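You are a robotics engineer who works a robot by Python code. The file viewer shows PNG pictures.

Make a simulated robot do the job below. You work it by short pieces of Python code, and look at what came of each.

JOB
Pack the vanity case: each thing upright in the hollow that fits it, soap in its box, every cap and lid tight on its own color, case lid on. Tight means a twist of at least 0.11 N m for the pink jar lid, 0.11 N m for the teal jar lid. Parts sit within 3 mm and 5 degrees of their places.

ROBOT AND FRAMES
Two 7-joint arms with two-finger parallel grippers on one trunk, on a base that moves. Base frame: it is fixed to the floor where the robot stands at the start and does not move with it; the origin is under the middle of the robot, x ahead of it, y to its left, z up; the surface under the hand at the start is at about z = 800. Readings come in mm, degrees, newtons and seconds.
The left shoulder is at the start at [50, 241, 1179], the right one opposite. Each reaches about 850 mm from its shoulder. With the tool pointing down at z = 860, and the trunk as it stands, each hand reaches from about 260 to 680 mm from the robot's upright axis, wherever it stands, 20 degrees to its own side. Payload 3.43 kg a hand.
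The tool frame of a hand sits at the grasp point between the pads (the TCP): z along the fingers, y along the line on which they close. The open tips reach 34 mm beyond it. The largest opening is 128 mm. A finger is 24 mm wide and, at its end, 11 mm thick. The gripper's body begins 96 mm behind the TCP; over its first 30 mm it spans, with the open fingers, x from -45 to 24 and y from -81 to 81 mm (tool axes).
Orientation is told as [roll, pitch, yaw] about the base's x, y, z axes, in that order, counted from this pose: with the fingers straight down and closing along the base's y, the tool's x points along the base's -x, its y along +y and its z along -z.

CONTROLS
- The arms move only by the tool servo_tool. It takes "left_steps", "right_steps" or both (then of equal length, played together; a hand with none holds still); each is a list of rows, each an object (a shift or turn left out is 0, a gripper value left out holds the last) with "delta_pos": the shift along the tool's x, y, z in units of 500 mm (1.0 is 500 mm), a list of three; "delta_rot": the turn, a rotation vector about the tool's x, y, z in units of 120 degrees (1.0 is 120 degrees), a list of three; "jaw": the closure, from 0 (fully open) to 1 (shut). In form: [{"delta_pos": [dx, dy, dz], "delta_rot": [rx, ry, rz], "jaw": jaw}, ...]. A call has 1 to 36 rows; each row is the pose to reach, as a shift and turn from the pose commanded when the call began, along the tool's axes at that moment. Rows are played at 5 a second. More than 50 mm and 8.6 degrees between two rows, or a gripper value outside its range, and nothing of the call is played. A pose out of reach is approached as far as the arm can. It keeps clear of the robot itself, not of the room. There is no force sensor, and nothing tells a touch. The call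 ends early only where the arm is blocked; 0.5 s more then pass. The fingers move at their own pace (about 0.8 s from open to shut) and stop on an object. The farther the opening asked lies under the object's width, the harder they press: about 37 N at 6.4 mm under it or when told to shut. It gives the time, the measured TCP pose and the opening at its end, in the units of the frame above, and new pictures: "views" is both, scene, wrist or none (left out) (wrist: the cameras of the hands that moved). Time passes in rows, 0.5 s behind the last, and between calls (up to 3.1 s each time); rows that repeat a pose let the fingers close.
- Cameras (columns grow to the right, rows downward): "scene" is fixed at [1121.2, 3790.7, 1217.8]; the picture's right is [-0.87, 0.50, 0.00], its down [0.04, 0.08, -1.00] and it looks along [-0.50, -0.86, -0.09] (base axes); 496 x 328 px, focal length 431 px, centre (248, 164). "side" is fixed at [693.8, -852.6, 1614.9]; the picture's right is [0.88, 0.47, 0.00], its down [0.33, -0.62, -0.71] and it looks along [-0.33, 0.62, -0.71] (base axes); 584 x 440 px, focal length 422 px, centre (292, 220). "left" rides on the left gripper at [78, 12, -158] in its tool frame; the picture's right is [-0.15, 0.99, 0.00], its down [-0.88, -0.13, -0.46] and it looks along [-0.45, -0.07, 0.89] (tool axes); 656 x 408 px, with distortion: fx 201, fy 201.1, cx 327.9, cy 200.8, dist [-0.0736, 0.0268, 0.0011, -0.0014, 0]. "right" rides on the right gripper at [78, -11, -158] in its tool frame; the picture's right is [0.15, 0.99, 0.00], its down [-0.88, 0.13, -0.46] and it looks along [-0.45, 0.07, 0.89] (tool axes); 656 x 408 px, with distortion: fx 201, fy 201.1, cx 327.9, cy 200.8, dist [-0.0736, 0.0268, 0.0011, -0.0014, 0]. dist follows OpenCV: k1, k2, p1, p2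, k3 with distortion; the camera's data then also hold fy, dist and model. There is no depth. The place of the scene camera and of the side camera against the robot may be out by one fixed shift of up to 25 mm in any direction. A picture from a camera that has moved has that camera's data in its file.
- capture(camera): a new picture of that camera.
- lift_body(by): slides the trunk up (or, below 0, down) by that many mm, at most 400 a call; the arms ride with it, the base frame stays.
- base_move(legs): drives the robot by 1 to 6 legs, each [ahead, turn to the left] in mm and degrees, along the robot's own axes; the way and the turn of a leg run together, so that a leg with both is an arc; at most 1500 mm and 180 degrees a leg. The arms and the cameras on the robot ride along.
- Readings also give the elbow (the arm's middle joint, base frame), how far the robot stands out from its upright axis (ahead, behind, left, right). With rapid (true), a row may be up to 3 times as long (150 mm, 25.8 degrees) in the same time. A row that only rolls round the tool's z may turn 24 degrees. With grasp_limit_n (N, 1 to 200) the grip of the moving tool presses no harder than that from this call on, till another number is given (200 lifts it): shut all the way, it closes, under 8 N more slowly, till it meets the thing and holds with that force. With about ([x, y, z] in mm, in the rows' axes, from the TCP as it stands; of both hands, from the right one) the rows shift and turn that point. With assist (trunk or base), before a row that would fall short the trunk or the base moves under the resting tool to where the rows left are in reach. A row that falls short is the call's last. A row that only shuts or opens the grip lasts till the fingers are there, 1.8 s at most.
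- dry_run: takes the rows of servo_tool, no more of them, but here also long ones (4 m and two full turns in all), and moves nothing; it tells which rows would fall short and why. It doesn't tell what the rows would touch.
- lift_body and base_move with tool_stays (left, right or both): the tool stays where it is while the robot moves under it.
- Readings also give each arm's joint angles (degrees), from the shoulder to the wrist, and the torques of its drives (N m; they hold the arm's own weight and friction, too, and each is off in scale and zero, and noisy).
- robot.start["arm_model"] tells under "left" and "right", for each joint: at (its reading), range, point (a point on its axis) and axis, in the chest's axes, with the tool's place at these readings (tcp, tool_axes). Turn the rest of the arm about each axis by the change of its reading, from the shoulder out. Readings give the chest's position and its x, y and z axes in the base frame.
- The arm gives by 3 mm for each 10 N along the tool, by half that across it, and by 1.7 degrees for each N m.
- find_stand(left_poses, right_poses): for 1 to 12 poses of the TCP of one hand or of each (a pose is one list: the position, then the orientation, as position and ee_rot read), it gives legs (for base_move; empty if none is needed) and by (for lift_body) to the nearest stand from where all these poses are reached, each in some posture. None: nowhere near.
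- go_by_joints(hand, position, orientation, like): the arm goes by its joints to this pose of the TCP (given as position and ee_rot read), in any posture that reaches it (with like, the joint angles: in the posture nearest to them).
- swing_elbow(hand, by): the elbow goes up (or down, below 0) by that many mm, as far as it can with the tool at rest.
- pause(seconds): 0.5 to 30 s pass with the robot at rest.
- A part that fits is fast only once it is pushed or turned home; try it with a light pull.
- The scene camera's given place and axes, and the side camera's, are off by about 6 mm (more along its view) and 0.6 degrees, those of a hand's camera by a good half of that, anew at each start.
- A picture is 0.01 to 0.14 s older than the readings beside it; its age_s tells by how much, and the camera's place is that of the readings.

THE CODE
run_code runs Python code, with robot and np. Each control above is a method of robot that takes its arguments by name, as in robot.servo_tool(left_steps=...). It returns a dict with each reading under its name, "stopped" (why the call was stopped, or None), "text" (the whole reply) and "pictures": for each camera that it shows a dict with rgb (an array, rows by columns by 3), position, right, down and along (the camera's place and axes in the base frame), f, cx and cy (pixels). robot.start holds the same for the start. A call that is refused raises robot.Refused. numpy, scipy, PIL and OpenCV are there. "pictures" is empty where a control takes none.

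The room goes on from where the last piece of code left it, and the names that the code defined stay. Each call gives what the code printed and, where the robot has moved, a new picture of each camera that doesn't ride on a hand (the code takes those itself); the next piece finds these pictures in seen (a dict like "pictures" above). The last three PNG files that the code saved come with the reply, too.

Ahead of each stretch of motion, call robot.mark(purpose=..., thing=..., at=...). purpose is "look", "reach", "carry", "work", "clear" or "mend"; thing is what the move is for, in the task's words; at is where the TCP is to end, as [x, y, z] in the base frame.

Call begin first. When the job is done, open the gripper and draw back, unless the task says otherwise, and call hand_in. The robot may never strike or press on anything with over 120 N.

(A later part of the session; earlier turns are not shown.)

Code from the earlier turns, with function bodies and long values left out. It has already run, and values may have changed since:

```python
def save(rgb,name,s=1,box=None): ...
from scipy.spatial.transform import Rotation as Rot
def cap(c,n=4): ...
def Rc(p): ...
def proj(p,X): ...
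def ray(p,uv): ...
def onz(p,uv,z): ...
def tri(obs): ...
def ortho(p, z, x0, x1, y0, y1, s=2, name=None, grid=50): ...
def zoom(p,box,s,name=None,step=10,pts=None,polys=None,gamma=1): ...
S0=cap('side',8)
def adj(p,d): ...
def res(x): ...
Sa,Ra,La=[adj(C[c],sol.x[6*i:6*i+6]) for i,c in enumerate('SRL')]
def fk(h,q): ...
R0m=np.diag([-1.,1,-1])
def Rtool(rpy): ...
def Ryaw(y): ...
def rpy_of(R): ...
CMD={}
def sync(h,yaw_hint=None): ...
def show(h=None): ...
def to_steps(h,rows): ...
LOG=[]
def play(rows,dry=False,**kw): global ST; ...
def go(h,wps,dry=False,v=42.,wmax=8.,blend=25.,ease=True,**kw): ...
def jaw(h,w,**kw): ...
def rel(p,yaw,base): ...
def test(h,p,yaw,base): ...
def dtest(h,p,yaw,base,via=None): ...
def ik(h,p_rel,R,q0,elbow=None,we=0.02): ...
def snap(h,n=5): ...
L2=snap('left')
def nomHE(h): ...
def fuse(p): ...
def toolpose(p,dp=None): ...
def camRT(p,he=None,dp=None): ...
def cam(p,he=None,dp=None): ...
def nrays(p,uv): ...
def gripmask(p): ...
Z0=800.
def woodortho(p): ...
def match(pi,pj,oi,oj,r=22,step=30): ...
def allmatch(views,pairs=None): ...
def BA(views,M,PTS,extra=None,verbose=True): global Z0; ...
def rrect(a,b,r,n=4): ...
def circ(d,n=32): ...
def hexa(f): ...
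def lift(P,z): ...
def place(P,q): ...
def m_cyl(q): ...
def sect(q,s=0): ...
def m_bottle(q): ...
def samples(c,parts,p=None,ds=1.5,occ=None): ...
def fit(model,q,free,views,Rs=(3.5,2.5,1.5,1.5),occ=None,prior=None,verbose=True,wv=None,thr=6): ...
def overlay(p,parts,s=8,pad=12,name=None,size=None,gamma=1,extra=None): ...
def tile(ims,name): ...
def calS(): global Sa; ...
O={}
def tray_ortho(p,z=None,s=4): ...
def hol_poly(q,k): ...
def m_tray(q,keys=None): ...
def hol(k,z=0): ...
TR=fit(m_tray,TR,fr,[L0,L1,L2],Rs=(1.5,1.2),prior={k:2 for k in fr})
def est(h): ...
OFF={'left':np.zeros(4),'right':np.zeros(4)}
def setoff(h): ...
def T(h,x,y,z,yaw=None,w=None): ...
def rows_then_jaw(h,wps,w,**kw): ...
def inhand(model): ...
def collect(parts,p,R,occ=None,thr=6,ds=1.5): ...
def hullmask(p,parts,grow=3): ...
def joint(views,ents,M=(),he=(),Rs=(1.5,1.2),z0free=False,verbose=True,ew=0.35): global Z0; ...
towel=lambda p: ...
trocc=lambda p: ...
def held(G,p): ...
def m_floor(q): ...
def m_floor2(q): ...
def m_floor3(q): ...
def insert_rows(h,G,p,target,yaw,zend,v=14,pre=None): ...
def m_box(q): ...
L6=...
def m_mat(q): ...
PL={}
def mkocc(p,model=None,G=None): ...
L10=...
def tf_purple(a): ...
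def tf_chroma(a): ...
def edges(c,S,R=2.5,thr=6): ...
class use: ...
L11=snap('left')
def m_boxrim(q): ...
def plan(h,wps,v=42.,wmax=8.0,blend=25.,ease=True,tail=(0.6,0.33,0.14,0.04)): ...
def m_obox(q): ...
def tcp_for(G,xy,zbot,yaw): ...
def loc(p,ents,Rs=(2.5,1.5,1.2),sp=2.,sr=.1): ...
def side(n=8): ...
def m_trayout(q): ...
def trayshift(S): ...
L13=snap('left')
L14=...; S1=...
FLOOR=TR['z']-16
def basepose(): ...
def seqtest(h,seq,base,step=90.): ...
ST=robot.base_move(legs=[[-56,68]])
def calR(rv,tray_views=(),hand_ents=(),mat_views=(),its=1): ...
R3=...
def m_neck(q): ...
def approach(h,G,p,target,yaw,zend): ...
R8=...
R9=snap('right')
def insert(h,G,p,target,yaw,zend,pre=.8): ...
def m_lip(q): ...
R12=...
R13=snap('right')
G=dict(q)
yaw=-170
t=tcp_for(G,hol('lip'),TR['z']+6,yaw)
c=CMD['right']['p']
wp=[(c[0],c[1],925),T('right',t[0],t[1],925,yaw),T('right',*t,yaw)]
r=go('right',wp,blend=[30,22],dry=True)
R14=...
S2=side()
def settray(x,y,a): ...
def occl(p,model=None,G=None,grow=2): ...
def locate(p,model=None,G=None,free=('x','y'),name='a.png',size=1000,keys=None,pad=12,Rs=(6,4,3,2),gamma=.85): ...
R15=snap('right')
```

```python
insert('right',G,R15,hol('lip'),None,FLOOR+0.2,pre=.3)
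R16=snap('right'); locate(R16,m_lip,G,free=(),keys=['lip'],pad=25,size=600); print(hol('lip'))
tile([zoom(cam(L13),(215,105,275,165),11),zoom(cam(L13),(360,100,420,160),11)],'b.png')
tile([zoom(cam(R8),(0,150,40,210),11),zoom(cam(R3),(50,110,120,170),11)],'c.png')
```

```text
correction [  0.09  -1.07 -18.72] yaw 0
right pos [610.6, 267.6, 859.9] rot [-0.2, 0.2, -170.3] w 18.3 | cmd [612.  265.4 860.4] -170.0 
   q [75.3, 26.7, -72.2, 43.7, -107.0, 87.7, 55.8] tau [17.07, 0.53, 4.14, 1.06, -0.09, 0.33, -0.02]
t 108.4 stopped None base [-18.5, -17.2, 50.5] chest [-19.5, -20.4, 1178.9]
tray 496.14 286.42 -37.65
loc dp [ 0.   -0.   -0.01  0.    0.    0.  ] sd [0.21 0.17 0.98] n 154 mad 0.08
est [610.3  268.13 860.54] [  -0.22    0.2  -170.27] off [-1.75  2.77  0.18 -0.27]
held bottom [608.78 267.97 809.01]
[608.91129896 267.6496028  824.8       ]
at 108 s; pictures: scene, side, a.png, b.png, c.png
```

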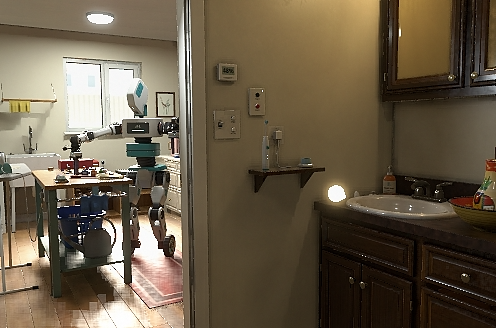

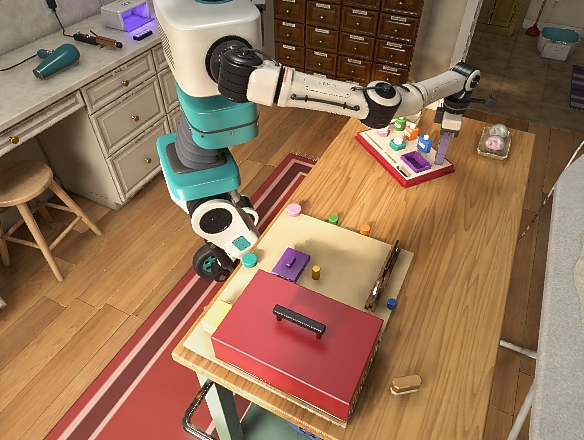

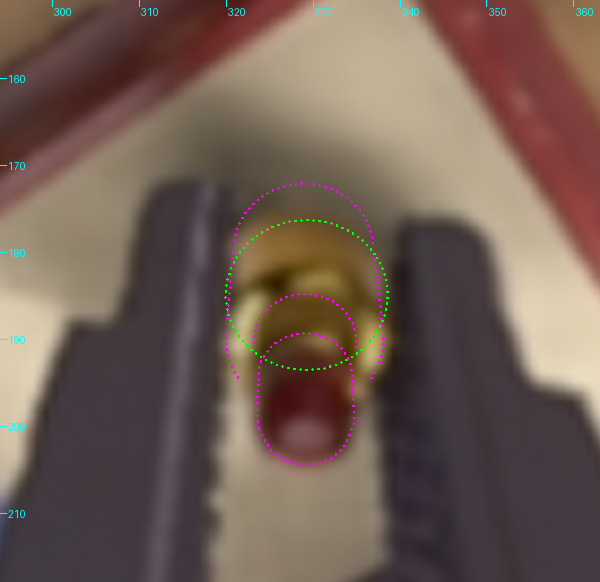

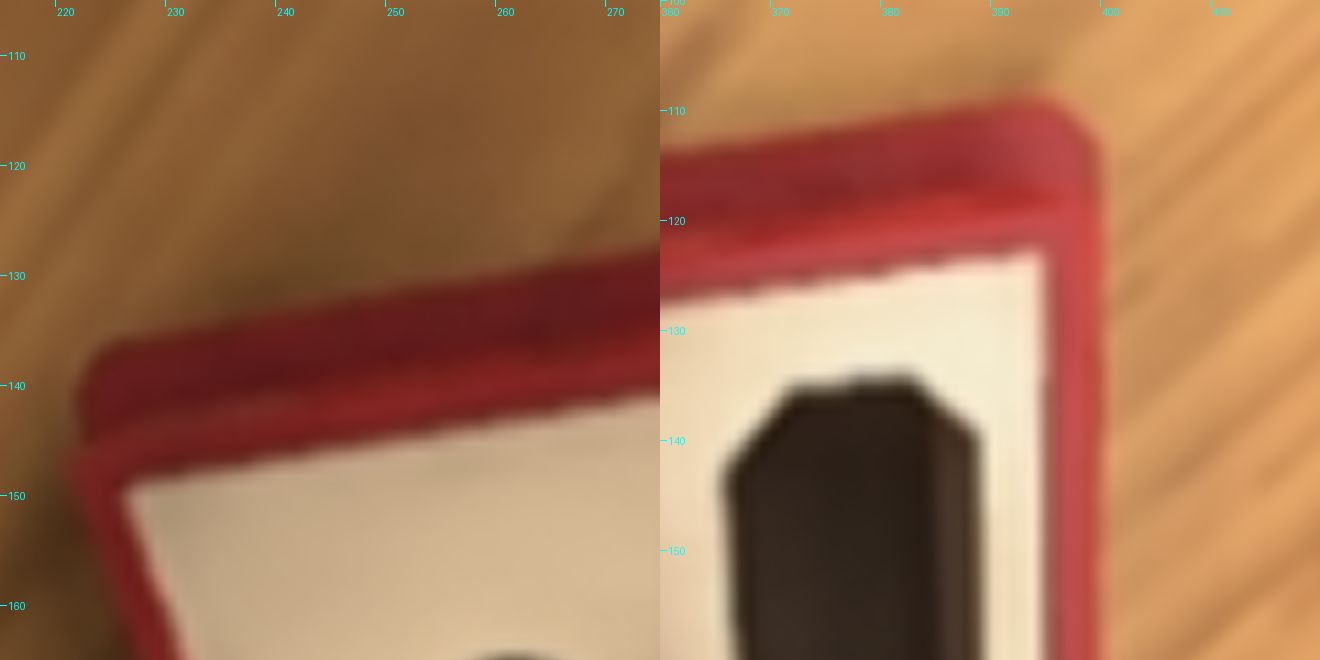

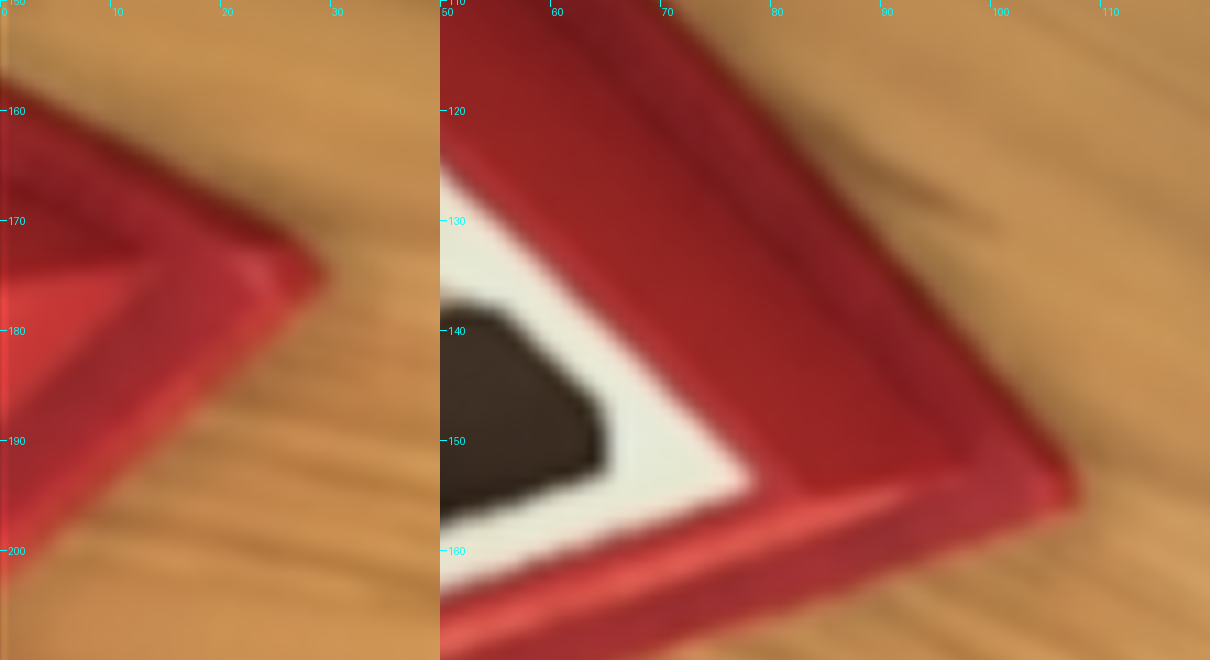

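```python
def to_tray(X,q): return Rot.from_euler('z',-q['a'],degrees=True).apply(np.asarray(X)-[q['x'],q['y'],0])
TB=dict(x=499.1,y=281.15,a=-36.85)
for n,p,uv in [('cream corner R3',R3,(78.7,154.2)),('brush end R3',R3,(65,146.5)),('brush end2 R3',R3,(65,153)),('rim corner R3',R3,(82.8,155)),('cream L13',L13,(395,122.5)),('brush L13',L13,(383.5,134)),('brush L13',L13,(372,135))]:
    print(n,to_tray(onz(cam(p),uv,824.8),TB).round(1))
print(hol_poly(TR,'brush').round(1),TR['L']/2+TR['cu'],-TR['W']/2+TR['cv'])
X,e=tri([(cam(R3),(108.3,155)),(cam(R8),(29.7,174.8))]); print('flange',to_tray(X,TB).round(1),e)
print('flange corner z0',to_tray(onz(cam(R3),(108.3,155),800),TB).round(1),'wall foot',[to_tray(onz(cam(R3),(97,153),z),TB).round(1) for z in (804,806,808)])
def m_brush(q):
    b=1.5
    return [('hull',place(np.vstack([lift(rrect(q['l'],q['w'],q['r'],2),q['h0']),lift(rrect(q['l'],q['w'],q['r'],2),q['h']-b),lift(rrect(q['l']-2*b,q['w']-2*b,q['r']-.8,2),q['h'])]),q))]
q=dict(x=724,y=-444,z=Z0,a=33,l=55,w=21.5,r=6,h0=10,h=28)
print(tri([(cam(R8),(471,178.6)),(cam(R12),(408.5,154))]))
q=fit(m_brush,q,['x','y','a','l','w','h','h0'],[R12,R13,R8,R9,Sa],Rs=(4,3,2,1.5)); O['brush']=q
tile([overlay(p,m_brush(q),size=480,pad=10) for p in (R13,R9,Sa)],'a.png')
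```

```text
cream corner R3 [131.8 -83.2 824.8]
brush end R3 [125.1 -71.1 824.8]
brush end2 R3 [117.7 -77.3 824.8]
rim corner R3 [135.7 -85.4 824.8]
cream L13 [131.6 -82.7 824.8]
brush L13 [122.5 -71.6 824.8]
brush L13 [123.1 -60.6 824.8]
[[122.2 -60.3]
 [116.  -54.1]
 [ 72.1 -54.1]
 [ 65.9 -60.3]
 [ 65.9 -70.8]
 [ 72.1 -77. ]
 [116.  -77. ]
 [122.2 -70.8]] 131.0785681253934 -82.53884698192975
flange [137.9 -92.2 800.6] [array([-0.1,  0.1]), array([ 0.1, -0.1])]
flange corner z0 [137.4 -92.1 800. ] wall foot [array([129.5, -85.7, 804. ]), array([131.9, -85.9, 806. ]), array([134.3, -86.2, 808. ])]
(array([ 748.32140544, -429.30691962,  833.92452295]), [array([ 0.7, -1.2]), array([-0.6,  1.3])])
{'x': 724.13, 'y': -442.34, 'a': 38.33, 'l': 55.03, 'w': 21.68, 'h': 31.72, 'h0': 14.18} n [66, 73, 56, 71, 46] rms 0.73
at 108 s; pictures: a.png
```

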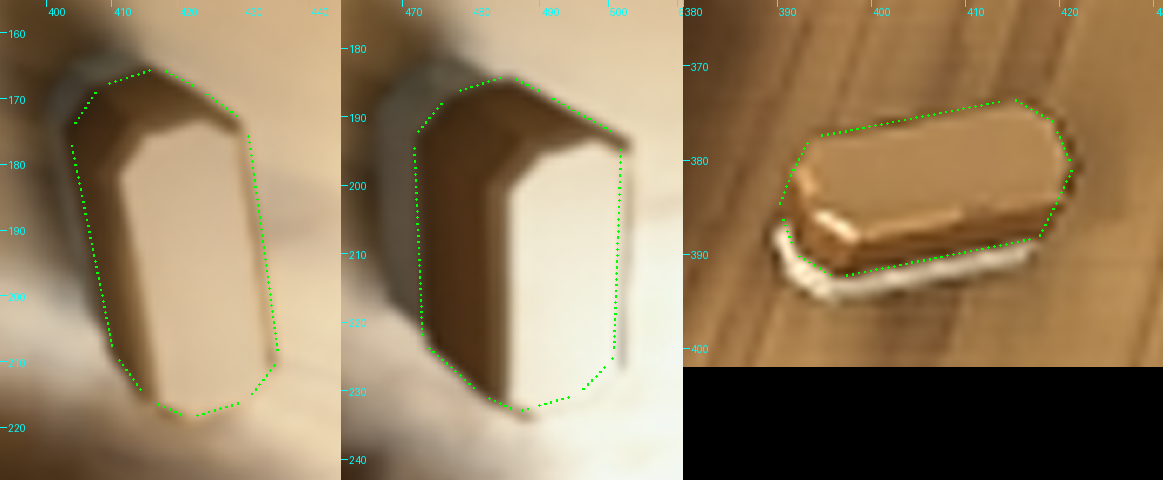

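```python
for h in CMD: CMD[h].setdefault('tilt',0.)
def plan(h,wps,v=42.,wmax=8.0,blend=25.,ease=True,tail=(0.6,0.33,0.14,0.04),head=(.4,.8)):
    c=CMD[h]; W=[np.r_[c['p'],c['yaw'],c['w'],c.get('tilt',0.)]]
    for w in wps:
        w=list(w)+[None]*(6-len(w)); W.append(np.array([W[-1][i] if w[i] is None else w[i] for i in range(6)],float))
    W=np.array(W); k3=v/wmax
    def L(a,b): d=(b-a); return max(np.linalg.norm(d[:3]),np.hypot(d[3],d[5])*k3,1e-6)
    pts=[W[0]]
    for i in range(1,len(W)-1):
        la,lb=L(W[i-1],W[i]),L(W[i],W[i+1]); bl=blend[i-1] if hasattr(blend,'__len__') else blend
        a=W[i]+(W[i-1]-W[i])*min(.5,bl/la); b=W[i]+(W[i+1]-W[i])*min(.5,bl/lb)
        for t in np.linspace(0,1,12): pts.append((1-t)**2*a+2*t*(1-t)*W[i]+t*t*b)
    pts.append(W[-1]); pts=np.array(pts)
    s=np.r_[0,np.cumsum([L(pts[i],pts[i+1]) for i in range(len(pts)-1)])]; Tt=s[-1]
    if ease:
        n=0
        while (sum(head)+n+sum(tail))*v<Tt: n+=1
        prof=np.r_[head,np.ones(n),tail]; ss=np.cumsum(prof)/prof.sum()*Tt
    else:
        n=max(1,int(np.ceil(Tt/v))); ss=np.arange(1,n+1)/n*Tt
    return np.stack([np.interp(ss,s,pts[:,j]) for j in range(6)],1)
def Rrow(yaw,tilt): return Ryaw(yaw)@Rot.from_euler('y',tilt,degrees=True).as_matrix()
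def to_steps(h,rows):
    c=CMD[h]; out=[]
    for r in rows:
        R=Rrow(r[3],r[5] if len(r)>5 else c.get('tilt',0.))
        rv=Rot.from_matrix(c['R'].T@R).as_rotvec()
        out.append({'delta_pos':(c['R'].T@(np.array(r[:3])-c['p'])/500).tolist(),'delta_rot':(np.degrees(rv)/120).tolist(),'jaw':float(np.clip(1-r[4]/128,0,1))})
    return out,R
def play(rows,dry=False,**kw):
    global ST
    n=max(len(r) for r in rows.values())
    rows={h:np.vstack([r]+[r[-1:]]*(n-len(r))) for h,r in rows.items()}
    if dry:
        idx=np.unique(np.linspace(0,n-1,min(n,36)).round().astype(int))
        r=robot.dry_run(**{h+'_steps':to_steps(h,rr[idx])[0] for h,rr in rows.items()}); print(n,'rows:',r['text']); return r
    assert n<=36,n
    a={};Rs={}
    for h,rr in rows.items(): a[h+'_steps'],Rs[h]=to_steps(h,rr)
    r=robot.servo_tool(**a,**kw); ST=r
    for h,rr in rows.items():
        CMD[h]=dict(p=rr[-1,:3].copy(),R=Rs[h],yaw=rr[-1,3],w=rr[-1,4],tilt=rr[-1,5] if rr.shape[1]>5 else CMD[h].get('tilt',0.))
    if r['stopped']: print('STOPPED',r['stopped'],r['text'])
    LOG.append(({h:dict(CMD[h]) for h in rows},{k:v for k,v in r.items() if k not in('pictures','text')}))
    return r
def T(h,x,y,z,yaw=None,w=None,tilt=None):
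    o=OFF[h]; return (x-o[0],y-o[1],z-o[2],None if yaw is None else yaw-o[3],w,tilt)
def tcp_for(G,xy,zbot,yaw,tilt=0.):
    return np.array([xy[0],xy[1],zbot])-(Rrow(yaw,tilt)@R0m)@np.array([G['x'],G['y'],G['z']])
def grab(q,p,keep=()):
    """in-hand parameters of a thing standing at q, seen from view p"""
    Rt,pt=toolpose(p); Rl=Rt@R0m; G=dict(q); G['x'],G['y'],G['z']=Rl.T@(np.array([q['x'],q['y'],q.get('z',Z0)])-pt)
    y,_,_=0,0,0; rp=rpy_of(Rt); G['a']=(q.get('a',0)-rp[2]+180)%360-180; G['ry']=-rp[1]; G['rx']=-rp[0]; return G
def run(h,wps,**kw):
    r=go(h,wps,dry=True,**kw); ok='every row' in r['text']
    if ok: go(h,wps,**kw); show(h)
    return ok
PL['lip']=(m_lip,dict(O['lip'],x=hol('lip')[0],y=hol('lip')[1],z=FLOOR))
q=O['brush']; c=CMD['right']['p']; yawb=q['a']-270
def hov(q,zbot_tips,yaw,tilt,back=0):
    # TCP so that the middle of the tips is over the thing at that height
    return np.array([q['x'],q['y'],zbot_tips])-Rrow(yaw,tilt)[:,2]*(34+back)
robot.mark(purpose='clear',thing='lipstick',at=[c[0],c[1],930])
jaw('right',27)
OFF['right']=np.array([-2,2,-.5,0.])
t=hov(q,852,yawb,10); print(t)
robot.mark(purpose='reach',thing='nail brush',at=list(hov(q,823,yawb,10)))
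wp=[(c[0],c[1],940,None,27),T('right',690,-250,960,-215,70,8),T('right',t[0],t[1],940,yawb,78,10),T('right',*t,yawb,78,10)]
if run('right',wp,blend=[25,80,25]):
    R17=snap('right'); save(R17['rgb'],'b.png',2)
    q2=fit(m_brush,q,['x','y','a'],[R17],Rs=(3,2,1.5)); overlay(R17,m_brush(q2),size=600,name='c.png'); setoff('right')
```

```text
[ 720.4685167  -437.71265877  885.4834636 ]
24 rows: every row is in reach
right pos [722.4, -438.2, 885.5] rot [0.1, 10.0, 128.2] w 78.1 | cmd [ 722.5 -439.7  886. ] -231.7 
   q [62.5, 101.4, -91.2, 49.1, -74.7, 66.0, 49.0] tau [1.32, 7.41, 4.61, -2.94, -0.12, 0.01, -0.02]
t 114.8 stopped None base [-18.5, -17.2, 50.5] chest [-18.4, -18.9, 1180.5]
{'x': 723.7, 'y': -442.29, 'a': 37.62} n [71] rms 0.71
est [ 721.88 -436.91  885.58] [1.1000e-01 1.0020e+01 1.2823e+02] off [-0.59  2.8  -0.4  -0.1 ]
at 115 s; pictures: scene, side, b.png, c.png
```

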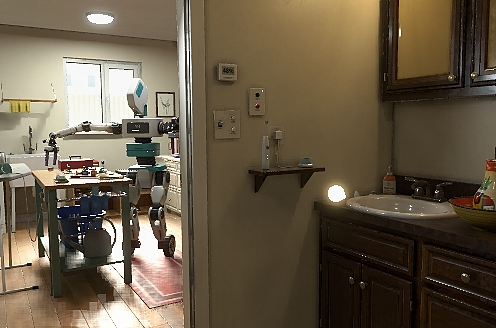

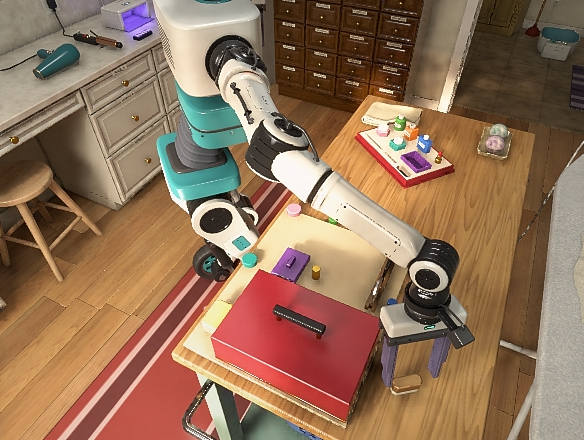

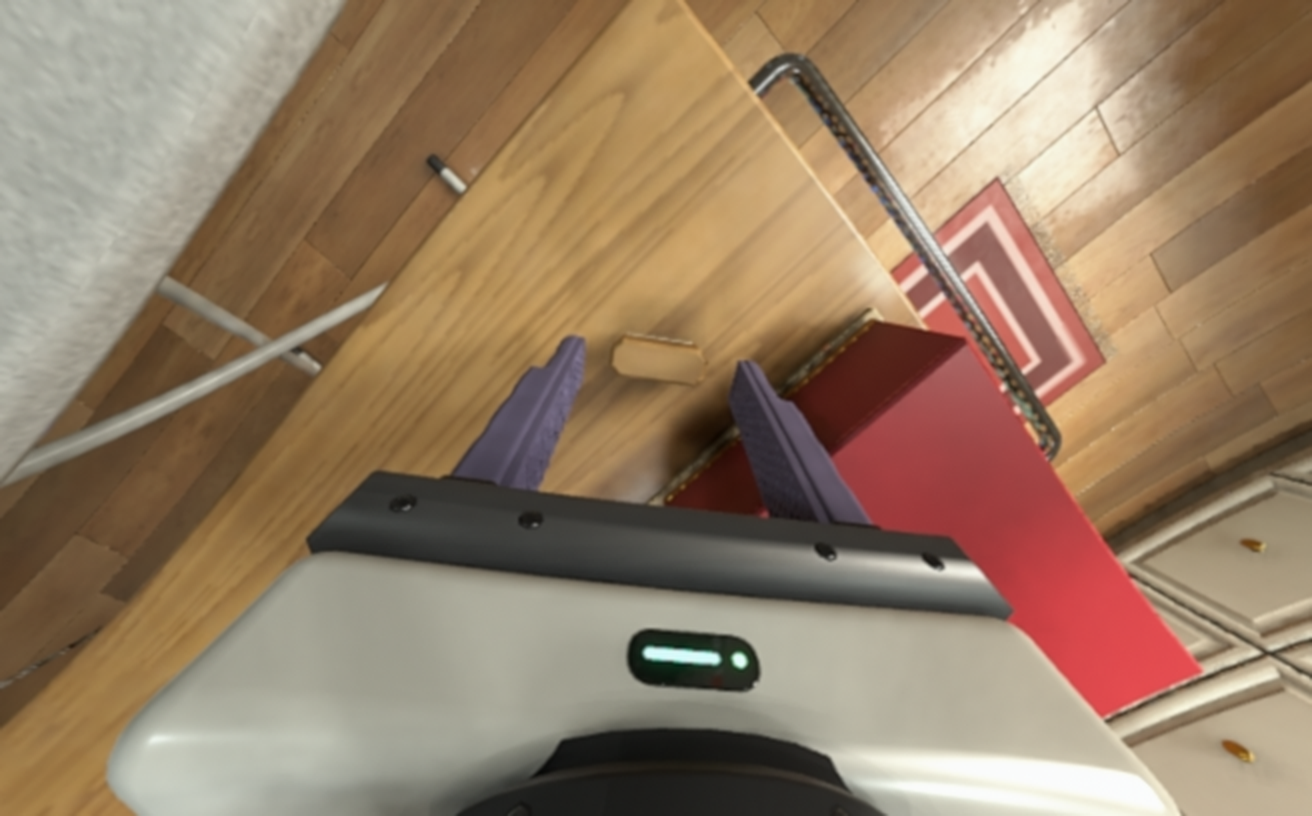

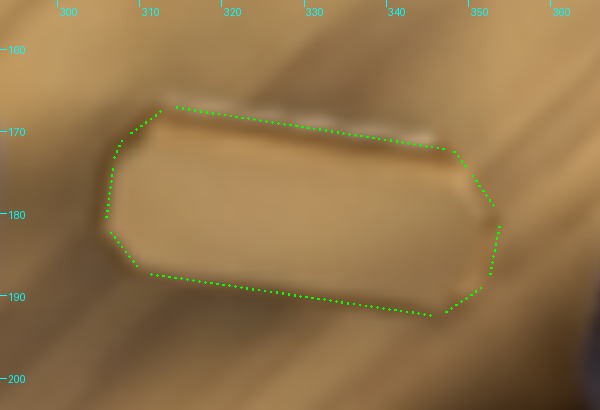

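```python
q=dict(q2,a=37.9); yawb=q['a']-270; t=hov(q,Z0+21.5,yawb,10)
robot.mark(purpose='reach',thing='nail brush',at=list(t))
OFF['right']=np.array([-0.8,2.4,-0.6,0.])
play({'right':rows_then_jaw('right',[T('right',t[0],t[1],t[2]+18,yawb,74),T('right',*t,yawb,68)],0,v=18)},grasp_limit_n=20)
show('right'); R18=snap('right'); setoff('right')
G=grab(q,R18); print(G)
joint([],[dict(model=m_brush,q=G,free=['x','y','a'],views=[R18],hand=True,ew=1)],Rs=(3,2,1.5))
overlay(R18,inhand(m_brush)(G,R18),size=800,pad=20,name='b.png',gamma=.8)
```

```text
right pos [719.8, -438.1, 854.9] rot [0.0, 10.0, 128.0] w 55.4 | cmd [ 720.9 -440.   855.6] -232.1 
   q [61.4, 99.3, -97.4, 47.8, -69.1, 60.8, 48.3] tau [1.33, 8.59, 4.0, -2.92, -0.14, -0.09, 0.06]
t 117.4 stopped None base [-18.5, -17.2, 50.5] chest [-18.4, -18.9, 1180.5]
est [ 719.41 -437.99  855.06] [2.0000e-02 1.0050e+01 1.2803e+02] off [-1.46  2.03 -0.57  0.13]
{'x': np.float64(3.66769626239252), 'y': np.float64(-0.7544085474297928), 'z': np.float64(-55.219024325096946), 'a': np.float64(-90.12647604024912), 'l': np.float64(55.02527975951814), 'w': np.float64(21.683085656582705), 'r': 6, 'h0': np.float64(14.183670523148685), 'h': np.float64(31.72120249761748), 'ry': np.float64(-10.049506112440742), 'rx': np.float64(-0.018439859380248544)}
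{'x': (3.78, 0.09), 'y': (-0.81, 0.59), 'a': (-90.88, 0.39)} [42]
at 117 s; pictures: scene, side, b.png
```

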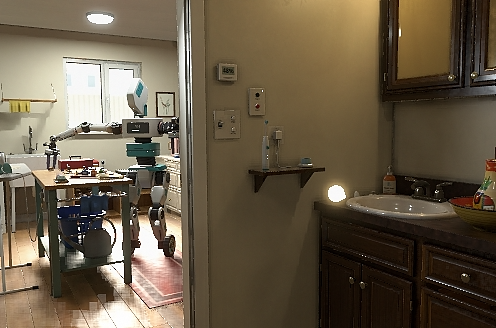

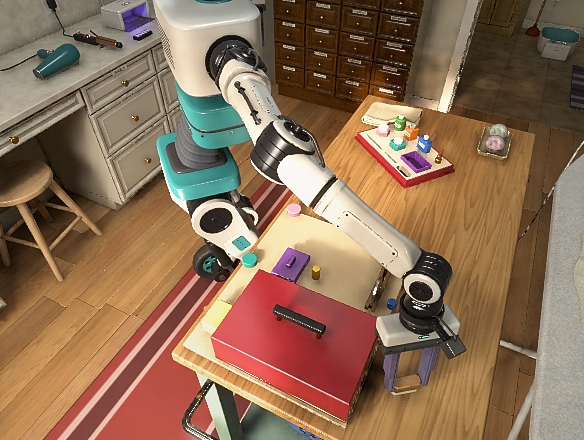

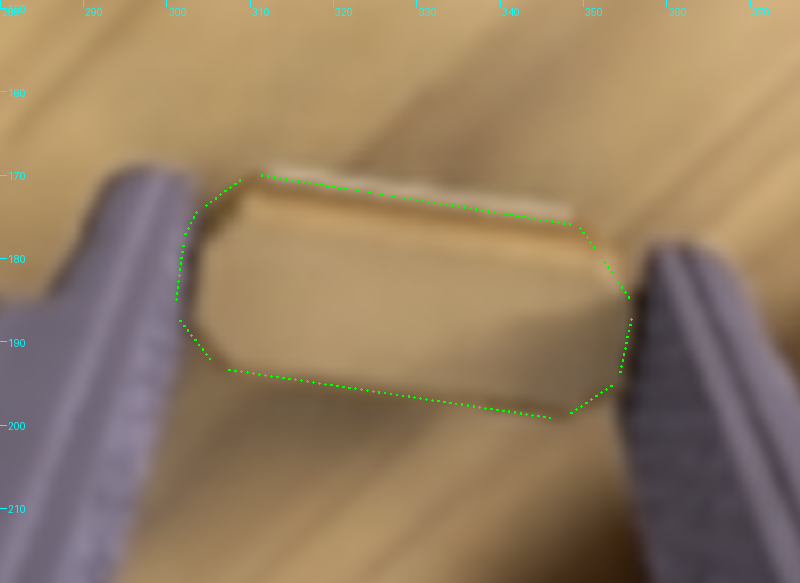

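```python
G.update(y=0.2,a=-90.5,l=55.4)
OFF['right']=np.array([-1.2,2,0.2,0.])
yaw=TR['a']-90+.5; t=tcp_for(G,hol('brush'),TR['z']+8,yaw,10); c=CMD['right']['p']
robot.mark(purpose='carry',thing='nail brush to its hollow',at=list(tcp_for(G,hol('brush'),FLOOR,yaw,10)))
wp=[(c[0],c[1],950),T('right',t[0],t[1]-10,945,yaw),T('right',*t,yaw)]
if run('right',wp,blend=[35,25]):
    R19=snap('right'); G1=dict(G)
    locate(R19,m_brush,G1,free=('x','y','a'),keys=['brush','mirror','box'],pad=25,size=1100); print(hol('brush'),held(G,R19))
```

```text
22 rows: every row is in reach
right pos [528.3, 173.3, 888.3] rot [0.0, 10.4, -127.4] w 55.4 | cmd [528.  170.5 887.6] -127.2 
   q [66.7, 57.0, -70.7, 102.4, -109.1, 84.2, 40.9] tau [11.69, 1.77, 6.53, 1.06, -0.19, -0.11, 0.08]
t 122.1 stopped None base [-18.5, -17.2, 50.5] chest [-18.4, -18.9, 1180.5]
{'x': (4.21, 0.08), 'y': (-1.1, 0.4), 'a': (-90.38, 0.38)} [42]
tray 496.64 285.79 -37.75
loc dp [ 0.13  0.08 -0.68 -0.06 -0.15  0.09] sd [0.19 0.13 0.21] n 515 mad 0.14
est [527.38 173.47 888.1 ] [   0.17   10.41 -127.24] off [-0.66  2.94  0.46 -0.09]
held bottom [530.17 178.69 833.02]
[530.84922854 176.38973129 824.8       ] [531.45334359 178.2353676  833.10529389]
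at 122 s; pictures: scene, side, a.png
```

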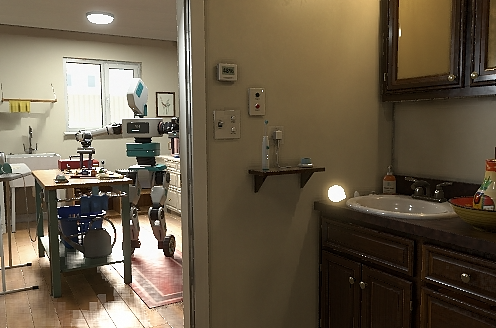

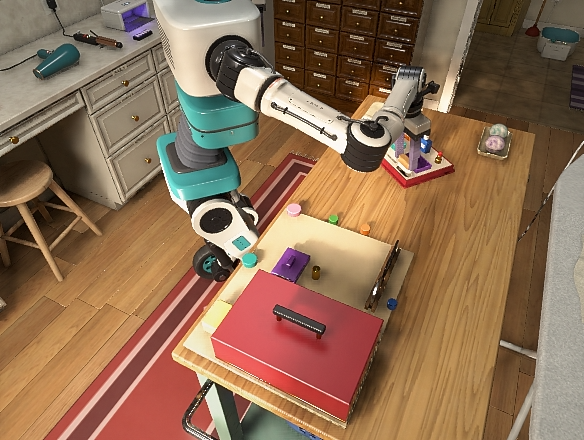

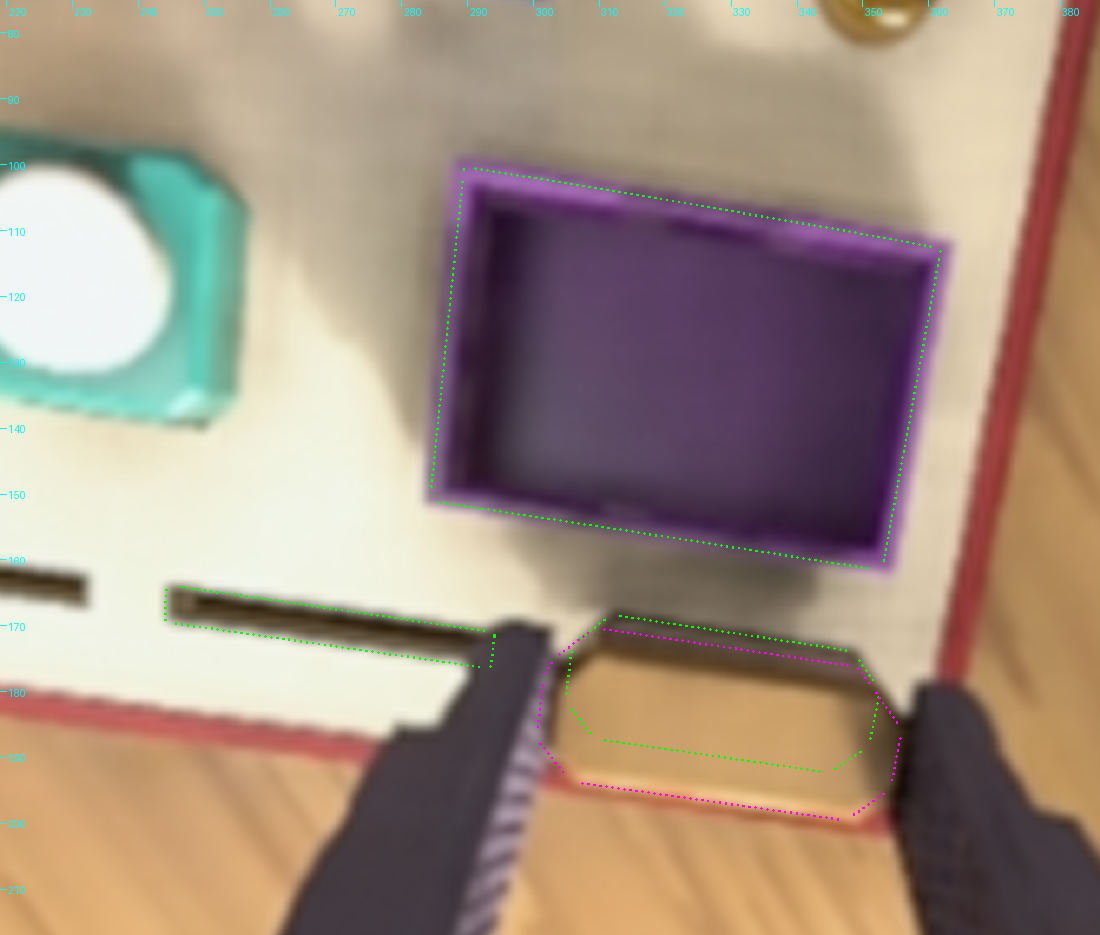

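```python
G.update(x=3.9,y=0.15,a=-90.5)
approach('right',G,R19,hol('brush'),TR['a']-180,TR['z']+2.5)
R20=snap('right'); locate(R20,m_brush,G,free=(),keys=['brush'],pad=20,size=800); print(hol('brush'))
```

```text
correction [-0.5  -1.78 -5.78] yaw -0.02
right pos [527.6, 169.3, 881.3] rot [0.0, 10.4, -127.4] w 55.4 | cmd [527.5 168.7 881.9] -127.2 
   q [65.9, 57.5, -70.9, 102.7, -109.5, 83.4, 40.9] tau [11.58, 2.61, 6.79, 1.52, -0.03, -0.2, -0.03]
t 123.0 stopped None base [-18.5, -17.2, 50.5] chest [-18.3, -18.9, 1180.5]
tray 496.35 285.5 -37.84
loc dp [-0.43  0.1   0.21 -0.09 -0.16 -0.04] sd [0.18 0.12 0.21] n 541 mad 0.16
est [526.52 169.63 881.66] [   0.22   10.45 -127.34] off [-1.02  0.88 -0.19 -0.17]
held bottom [530.56 174.32 826.66]
[530.39897716 176.05441824 824.8       ]
at 123 s; pictures: scene, side, a.png
```

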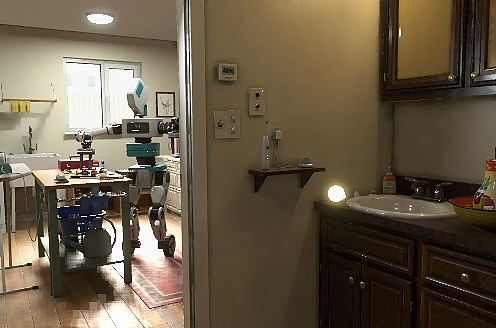

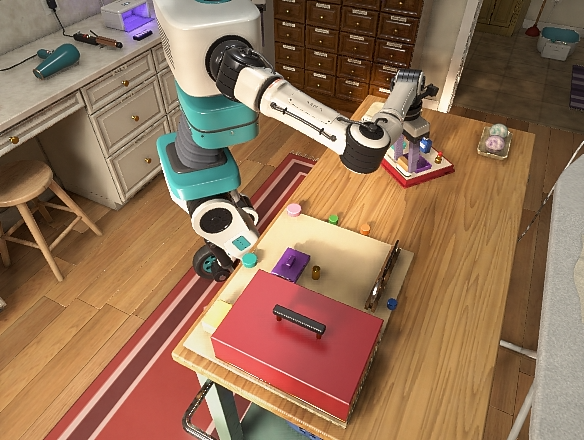

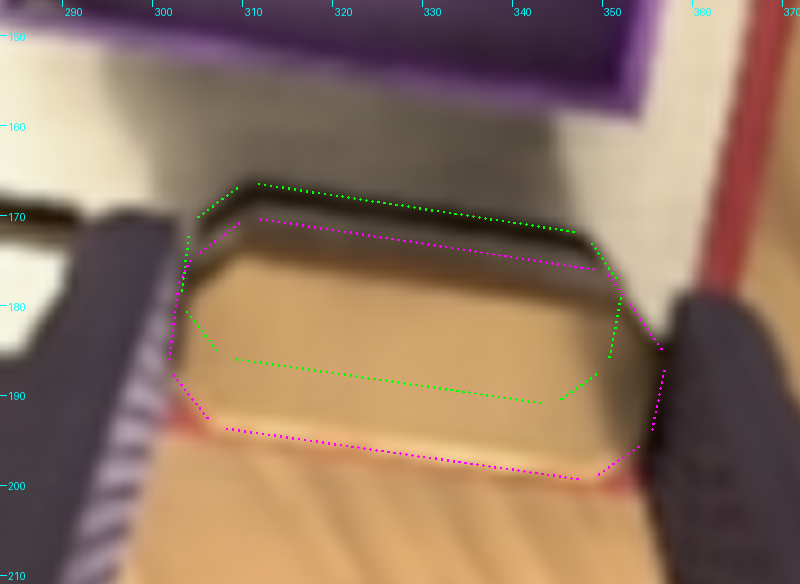

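```python
approach('right',G,R20,hol('brush'),TR['a']-180,TR['z']+1.2)
R21=snap('right'); locate(R21,m_brush,G,free=(),keys=['brush'],pad=20,size=800); print(hol('brush'))
d=hol('brush')-held(G,R21); print(d)
if np.hypot(d[0],d[1])<0.7:
    insert('right',G,R21,hol('brush'),None,FLOOR+.2,pre=.2)
    R22=snap('right'); locate(R22,m_brush,G,free=(),keys=['brush'],pad=20,size=800,name='b.png'); print(hol('brush'))
```

```text
correction [-0.16  1.73 -0.66] yaw 0.0
right pos [527.9, 173.2, 881.4] rot [0.0, 10.4, -127.4] w 55.4 | cmd [527.4 170.5 881.2] -127.2 
   q [66.0, 57.0, -71.0, 102.4, -109.7, 83.5, 41.1] tau [11.65, 1.73, 6.71, 0.9, -0.08, -0.17, -0.02]
t 123.9 stopped None base [-18.5, -17.2, 50.5] chest [-18.4, -19.0, 1180.5]
tray 496.87 286.58 -37.84
loc dp [-0.29  0.08  0.26 -0.06 -0.12 -0.03] sd [0.19 0.12 0.21] n 520 mad 0.14
est [526.54 173.74 881.39] [   0.19   10.41 -127.31] off [-0.84  3.26  0.19 -0.15]
held bottom [530.53 178.42 826.37]
[530.90789049 177.13027265 824.8       ]
[ 0.37682622 -1.28996616 -1.57152362]
at 124 s; pictures: scene, side, a.png
```

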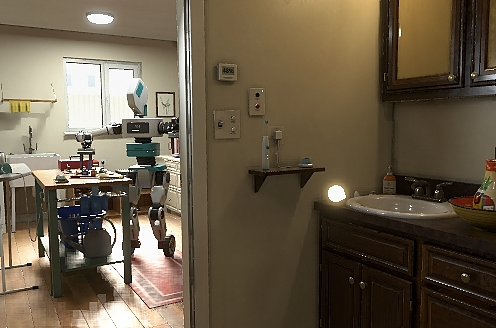

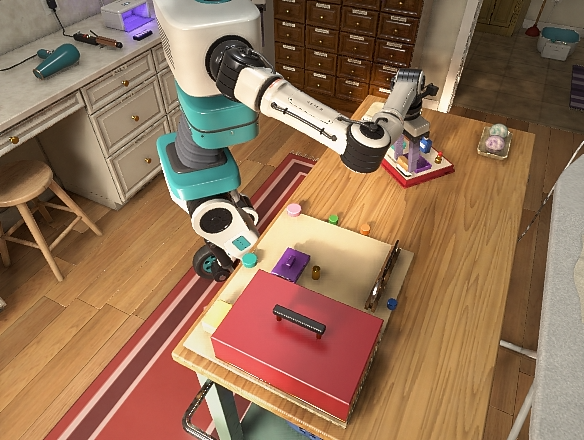

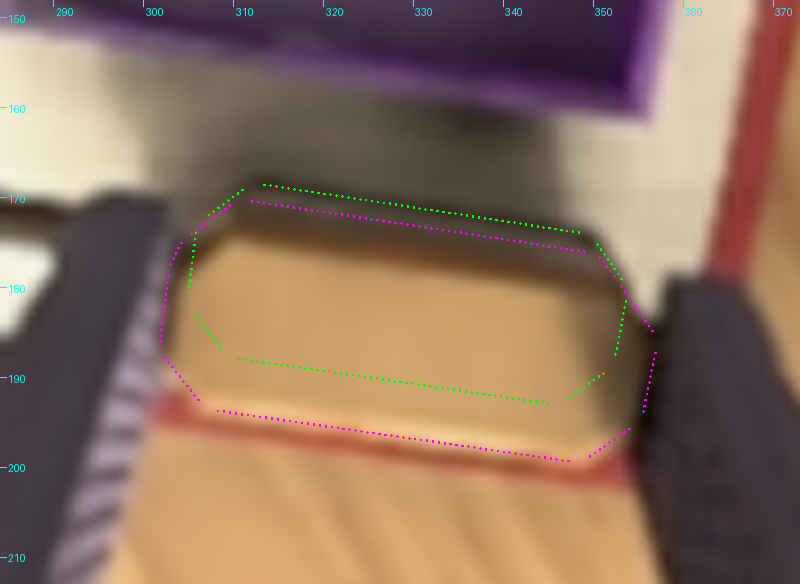

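```python
b=held(G,R21); tgt=b[:2]+np.array([0.2,-0.6])
insert('right',G,R21,tgt,None,FLOOR+.2,pre=.1)
R22=snap('right'); locate(R22,m_brush,G,free=(),keys=['brush'],pad=20,size=800,name='b.png'); print(hol('brush'))
```

```text
correction [  0.2   -0.6  -17.37] yaw 0
right pos [526.5, 172.8, 865.0] rot [0.0, 10.4, -127.4] w 55.4 | cmd [527.6 169.9 863.8] -127.2 
   q [64.3, 56.9, -71.7, 102.0, -111.0, 81.5, 41.2] tau [10.68, 2.02, 6.28, 0.98, -0.02, -0.33, -0.02]
t 125.7 stopped None base [-18.5, -17.2, 50.5] chest [-18.4, -19.0, 1180.5]
tray 496.68 286.41 -37.78
loc dp [-0.17  0.12 -0.12 -0.13 -0.17  0.03] sd [0.17 0.09 0.19] n 530 mad 0.14
est [525.4  172.41 865.14] [   0.2    10.39 -127.24] off [-2.18  2.53  1.32 -0.08]
held bottom [529.38 177.08 810.13]
[530.84434307 176.99617317 824.8       ]
at 126 s; pictures: scene, side, b.png
```

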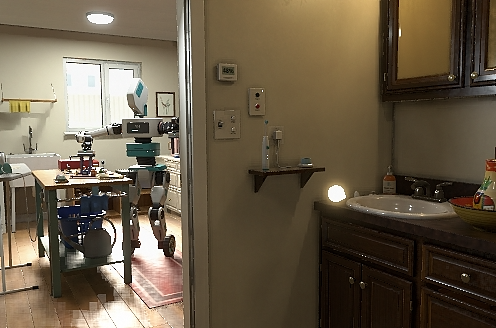

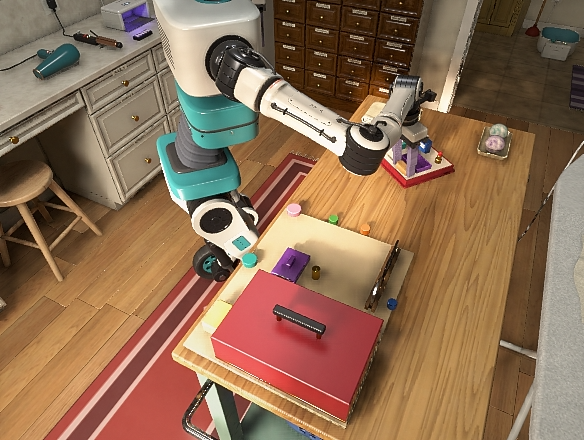

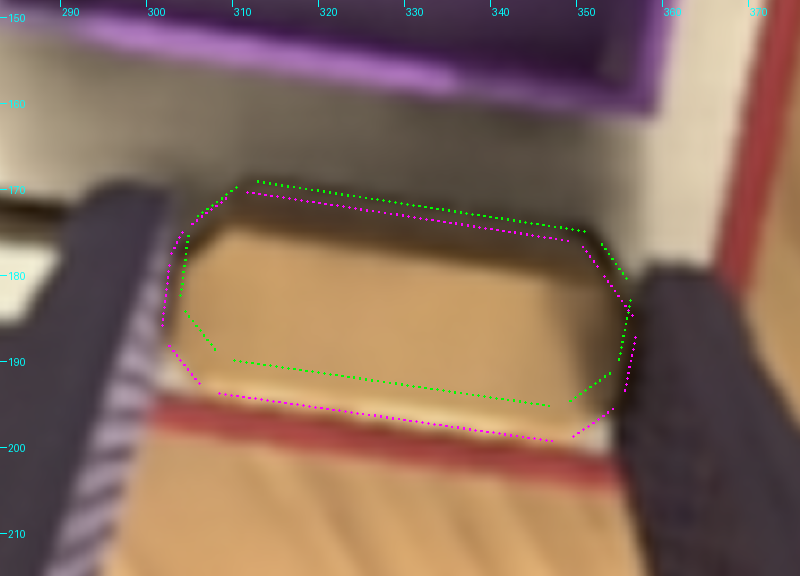

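```python
c=CMD['right']; p=c['p']+[0.7,0,-0.6]
play({'right':np.array([np.r_[p,c['yaw'],0],np.r_[p,c['yaw'],0],np.r_[p,c['yaw'],64]])}); show('right')
R23=snap('right'); locate(R23,None,None,name=None)
qb=dict(O['brush'],x=hol('brush')[0],y=hol('brush')[1],z=FLOOR,a=TR['a'],l=55.4); PL['brush']=(m_brush,qb)
overlay(R23,m_brush(qb),size=700,pad=15,name='a.png',gamma=.8)
# comb and mirror
def m_comb(q):
    P=np.array([[sx*q['l']/2,sy*q['t']/2,z] for sx in(-1,1) for sy in(-1,1) for z in (q['z0'],q['h'])]); return [('hull',place(P,q))]
def m_combtop(q):
    P=np.array([[sx*q['l']/2,sy*q['t']/2,z] for sx in(-1,1) for sy in(-1,1) for z in (q['h']-q['sp'],q['h'])]); return [('hull',place(P,q))]
def m_mirror(q):
    C=circ(q['d'],48); P=np.vstack([np.c_[C[:,0],np.full(48,s*q['t']/2),C[:,1]+q['d']/2] for s in(-1,1)]); return [('hull',place(P,q))]
print('comb top ends',tri([(cam(L10),(123.5,154)),(cam(L2),(135.5,23)),(cam(R12),(208.5,215.5))]),tri([(cam(L10),(170.5,228.5)),(cam(L2),(230,105)),(cam(R12),(128,193.5))]))
qm=dict(x=604,y=-270,z=810,a=90,d=57,t=5)
qm=fit(m_mirror,qm,['x','y','z','d'],[L10,L11],Rs=(6,4,3,2))
tile([overlay(p,m_mirror(qm),size=480,pad=10,gamma=.8) for p in (L10,L11,R13)],'b.png')
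zoom(cam(R13),(90,160,290,270),7,'c.png',gamma=.7)
```

```text
right pos [527.5, 172.3, 863.0] rot [-0.1, 9.9, -127.3] w 64.0 | cmd [528.3 169.9 863.2] -127.2 
   q [64.3, 56.5, -71.7, 101.2, -110.6, 81.6, 40.6] tau [11.77, 3.03, 6.48, 1.6, -0.16, -0.11, 0.08]
t 127.0 stopped None base [-18.5, -17.2, 50.5] chest [-18.3, -18.8, 1180.5]
tray 495.56 285.54 -37.89
loc dp [-0.45  0.03  0.77 -0.14 -0.15 -0.08] sd [0.16 0.09 0.19] n 610 mad 0.17
est [525.08 172.02 863.43] [ 9.000e-02  9.880e+00 -1.273e+02] off [-3.2   2.14  0.2  -0.14]
comb top ends (array([ 604.31271788, -223.58370692,  852.58105553]), [array([0.4, 0.3]), array([-0.4,  0. ]), array([0.3, 0.1])]) (array([ 603.54872574, -126.28486507,  851.95565928]), [array([0.3, 0.4]), array([-0.4, -0. ]), array([0.5, 0. ])])
{'x': 598.83, 'y': -274.98, 'z': 813.48, 'd': 56.83} n [118, 102] rms 0.74
at 127 s; pictures: scene, side, a.png, b.png, c.png
```

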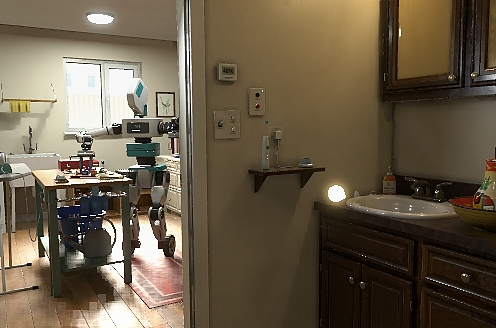

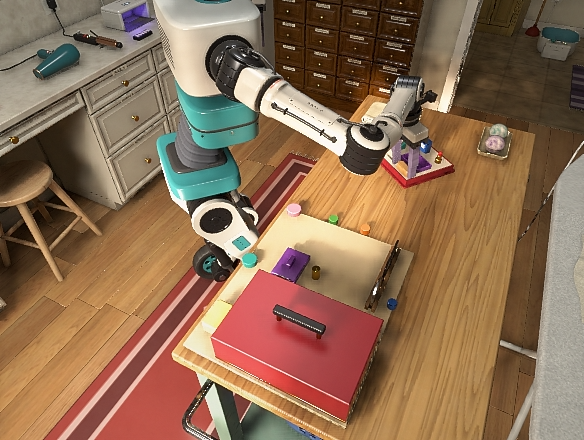

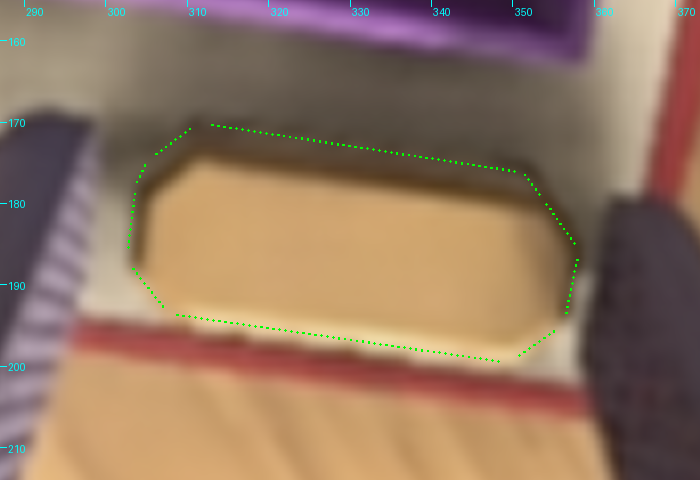

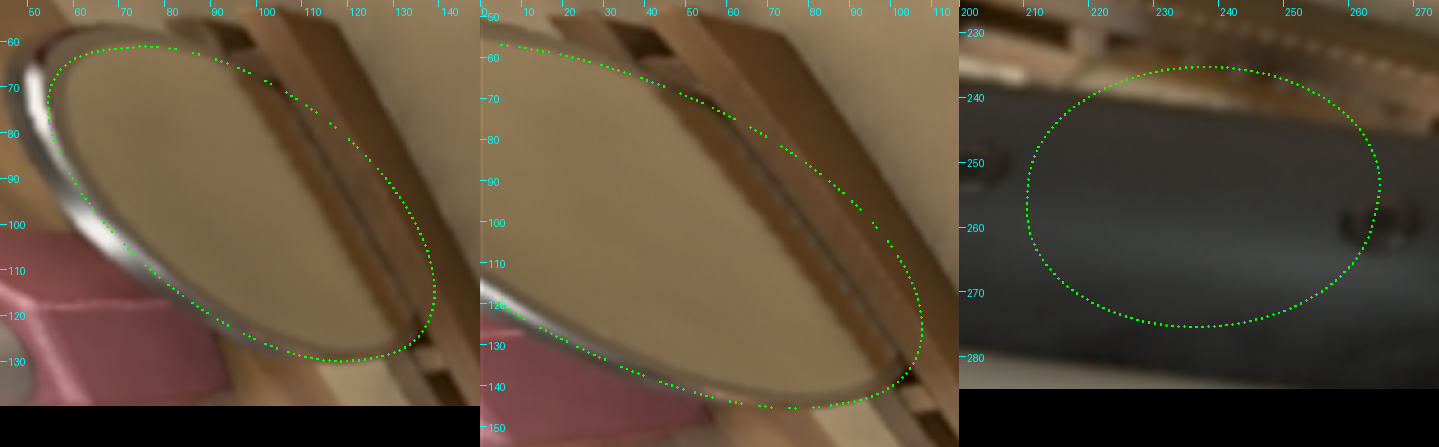

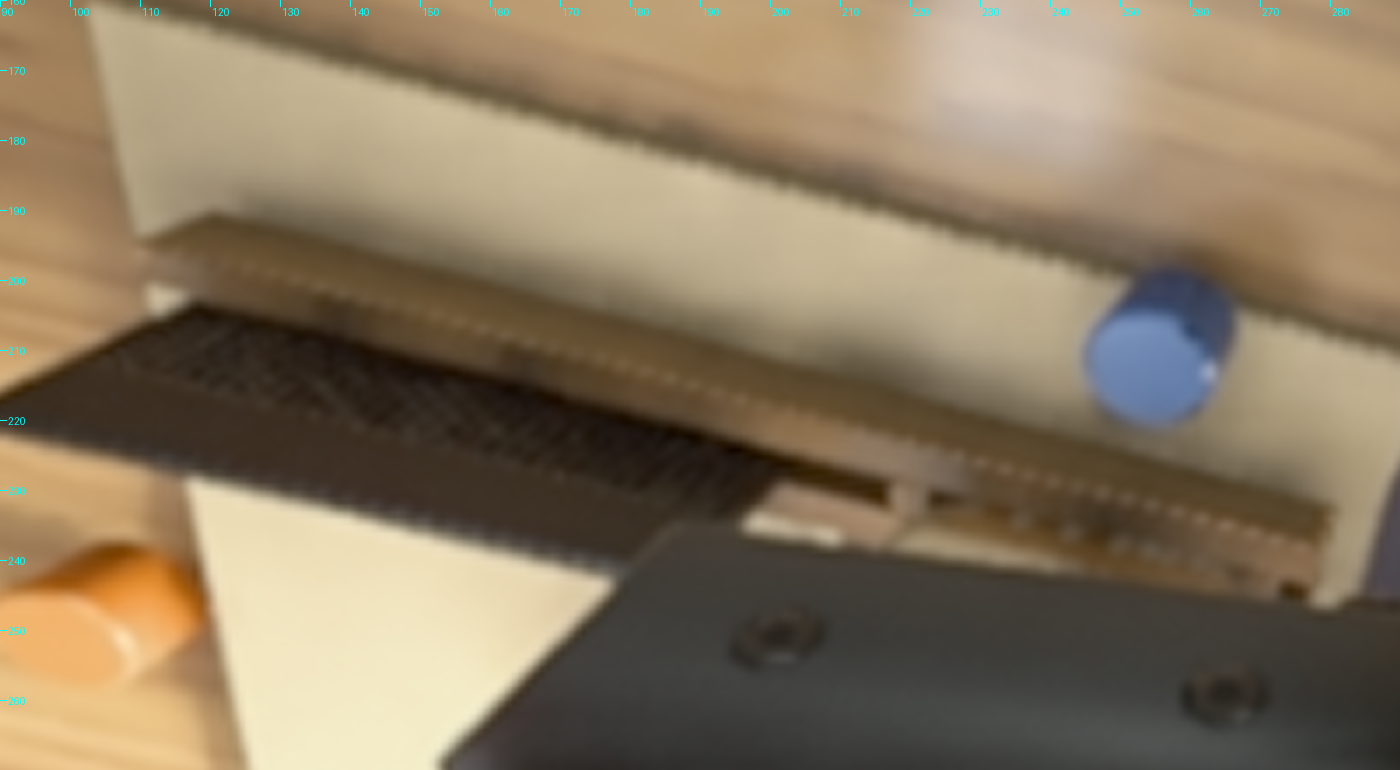

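```python
def m_rack(q):
    P=np.array([[sx*q['l']/2,sy*q['t']/2,z] for sx in(-1,1) for sy in(-1,1) for z in (0,q['h'])]); return [('hull',place(P,q))]
qr=dict(x=604,y=-215,z=805,a=90,l=190,t=20,h=14)
qr=fit(m_rack,qr,['x','y','l','t','h'],[L10,L2,L14,R13,R12],Rs=(5,3,2))
rocc=lambda p:hullmask(p,m_rack(qr),1)
qm=dict(x=604,y=-275,z=812,a=90,d=58,t=5)
qm=fit(m_mirror,qm,['y','z','d'],[L10,L11,L6,R12],Rs=(5,4,3),occ=rocc)
qm=fit(m_mirror,qm,['x','y','z','d','t'],[L10,L11,L6,R12,L14],Rs=(2.5,2),occ=rocc)
qc=dict(x=604,y=-175,z=0,a=90,l=98.5,t=3.5,z0=812,h=852.5)
qc=fit(m_comb,qc,['x','y','a','l','h','t'],[L10,L11,L2,L14,R12,R13],Rs=(3,2,1.5),occ=rocc)
tile([overlay(p,m_mirror(qm),size=480,pad=10,gamma=.8,extra=m_rack(qr)) for p in (L10,L11,R12)],'a.png')
tile([overlay(p,m_comb(qc),size=480,pad=10,gamma=.7,extra=m_rack(qr)) for p in (L10,L14,R12)],'b.png')
zoom(cam(L14),(205,0,300,190),6,'c.png',gamma=.7)
```

```text
{'x': 604.52, 'y': -217.46, 'l': 193.31, 't': 22.82, 'h': 17.49} n [224, 280, 225, 148, 154] rms 0.91
{'y': -275.75, 'z': 807.98, 'd': 58.84} n [70, 53, 9, 14] rms 0.97
{'x': 603.31, 'y': -275.73, 'z': 807.18, 'd': 58.72, 't': 8.91} n [66, 50, 8, 12, 14] rms 0.85
{'x': 604.43, 'y': -175.07, 'a': 90.36, 'l': 99.21, 'h': 853.21, 't': 2.76} n [74, 91, 47, 71, 63] rms 0.54
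at 127 s; pictures: a.png, b.png, c.png
```

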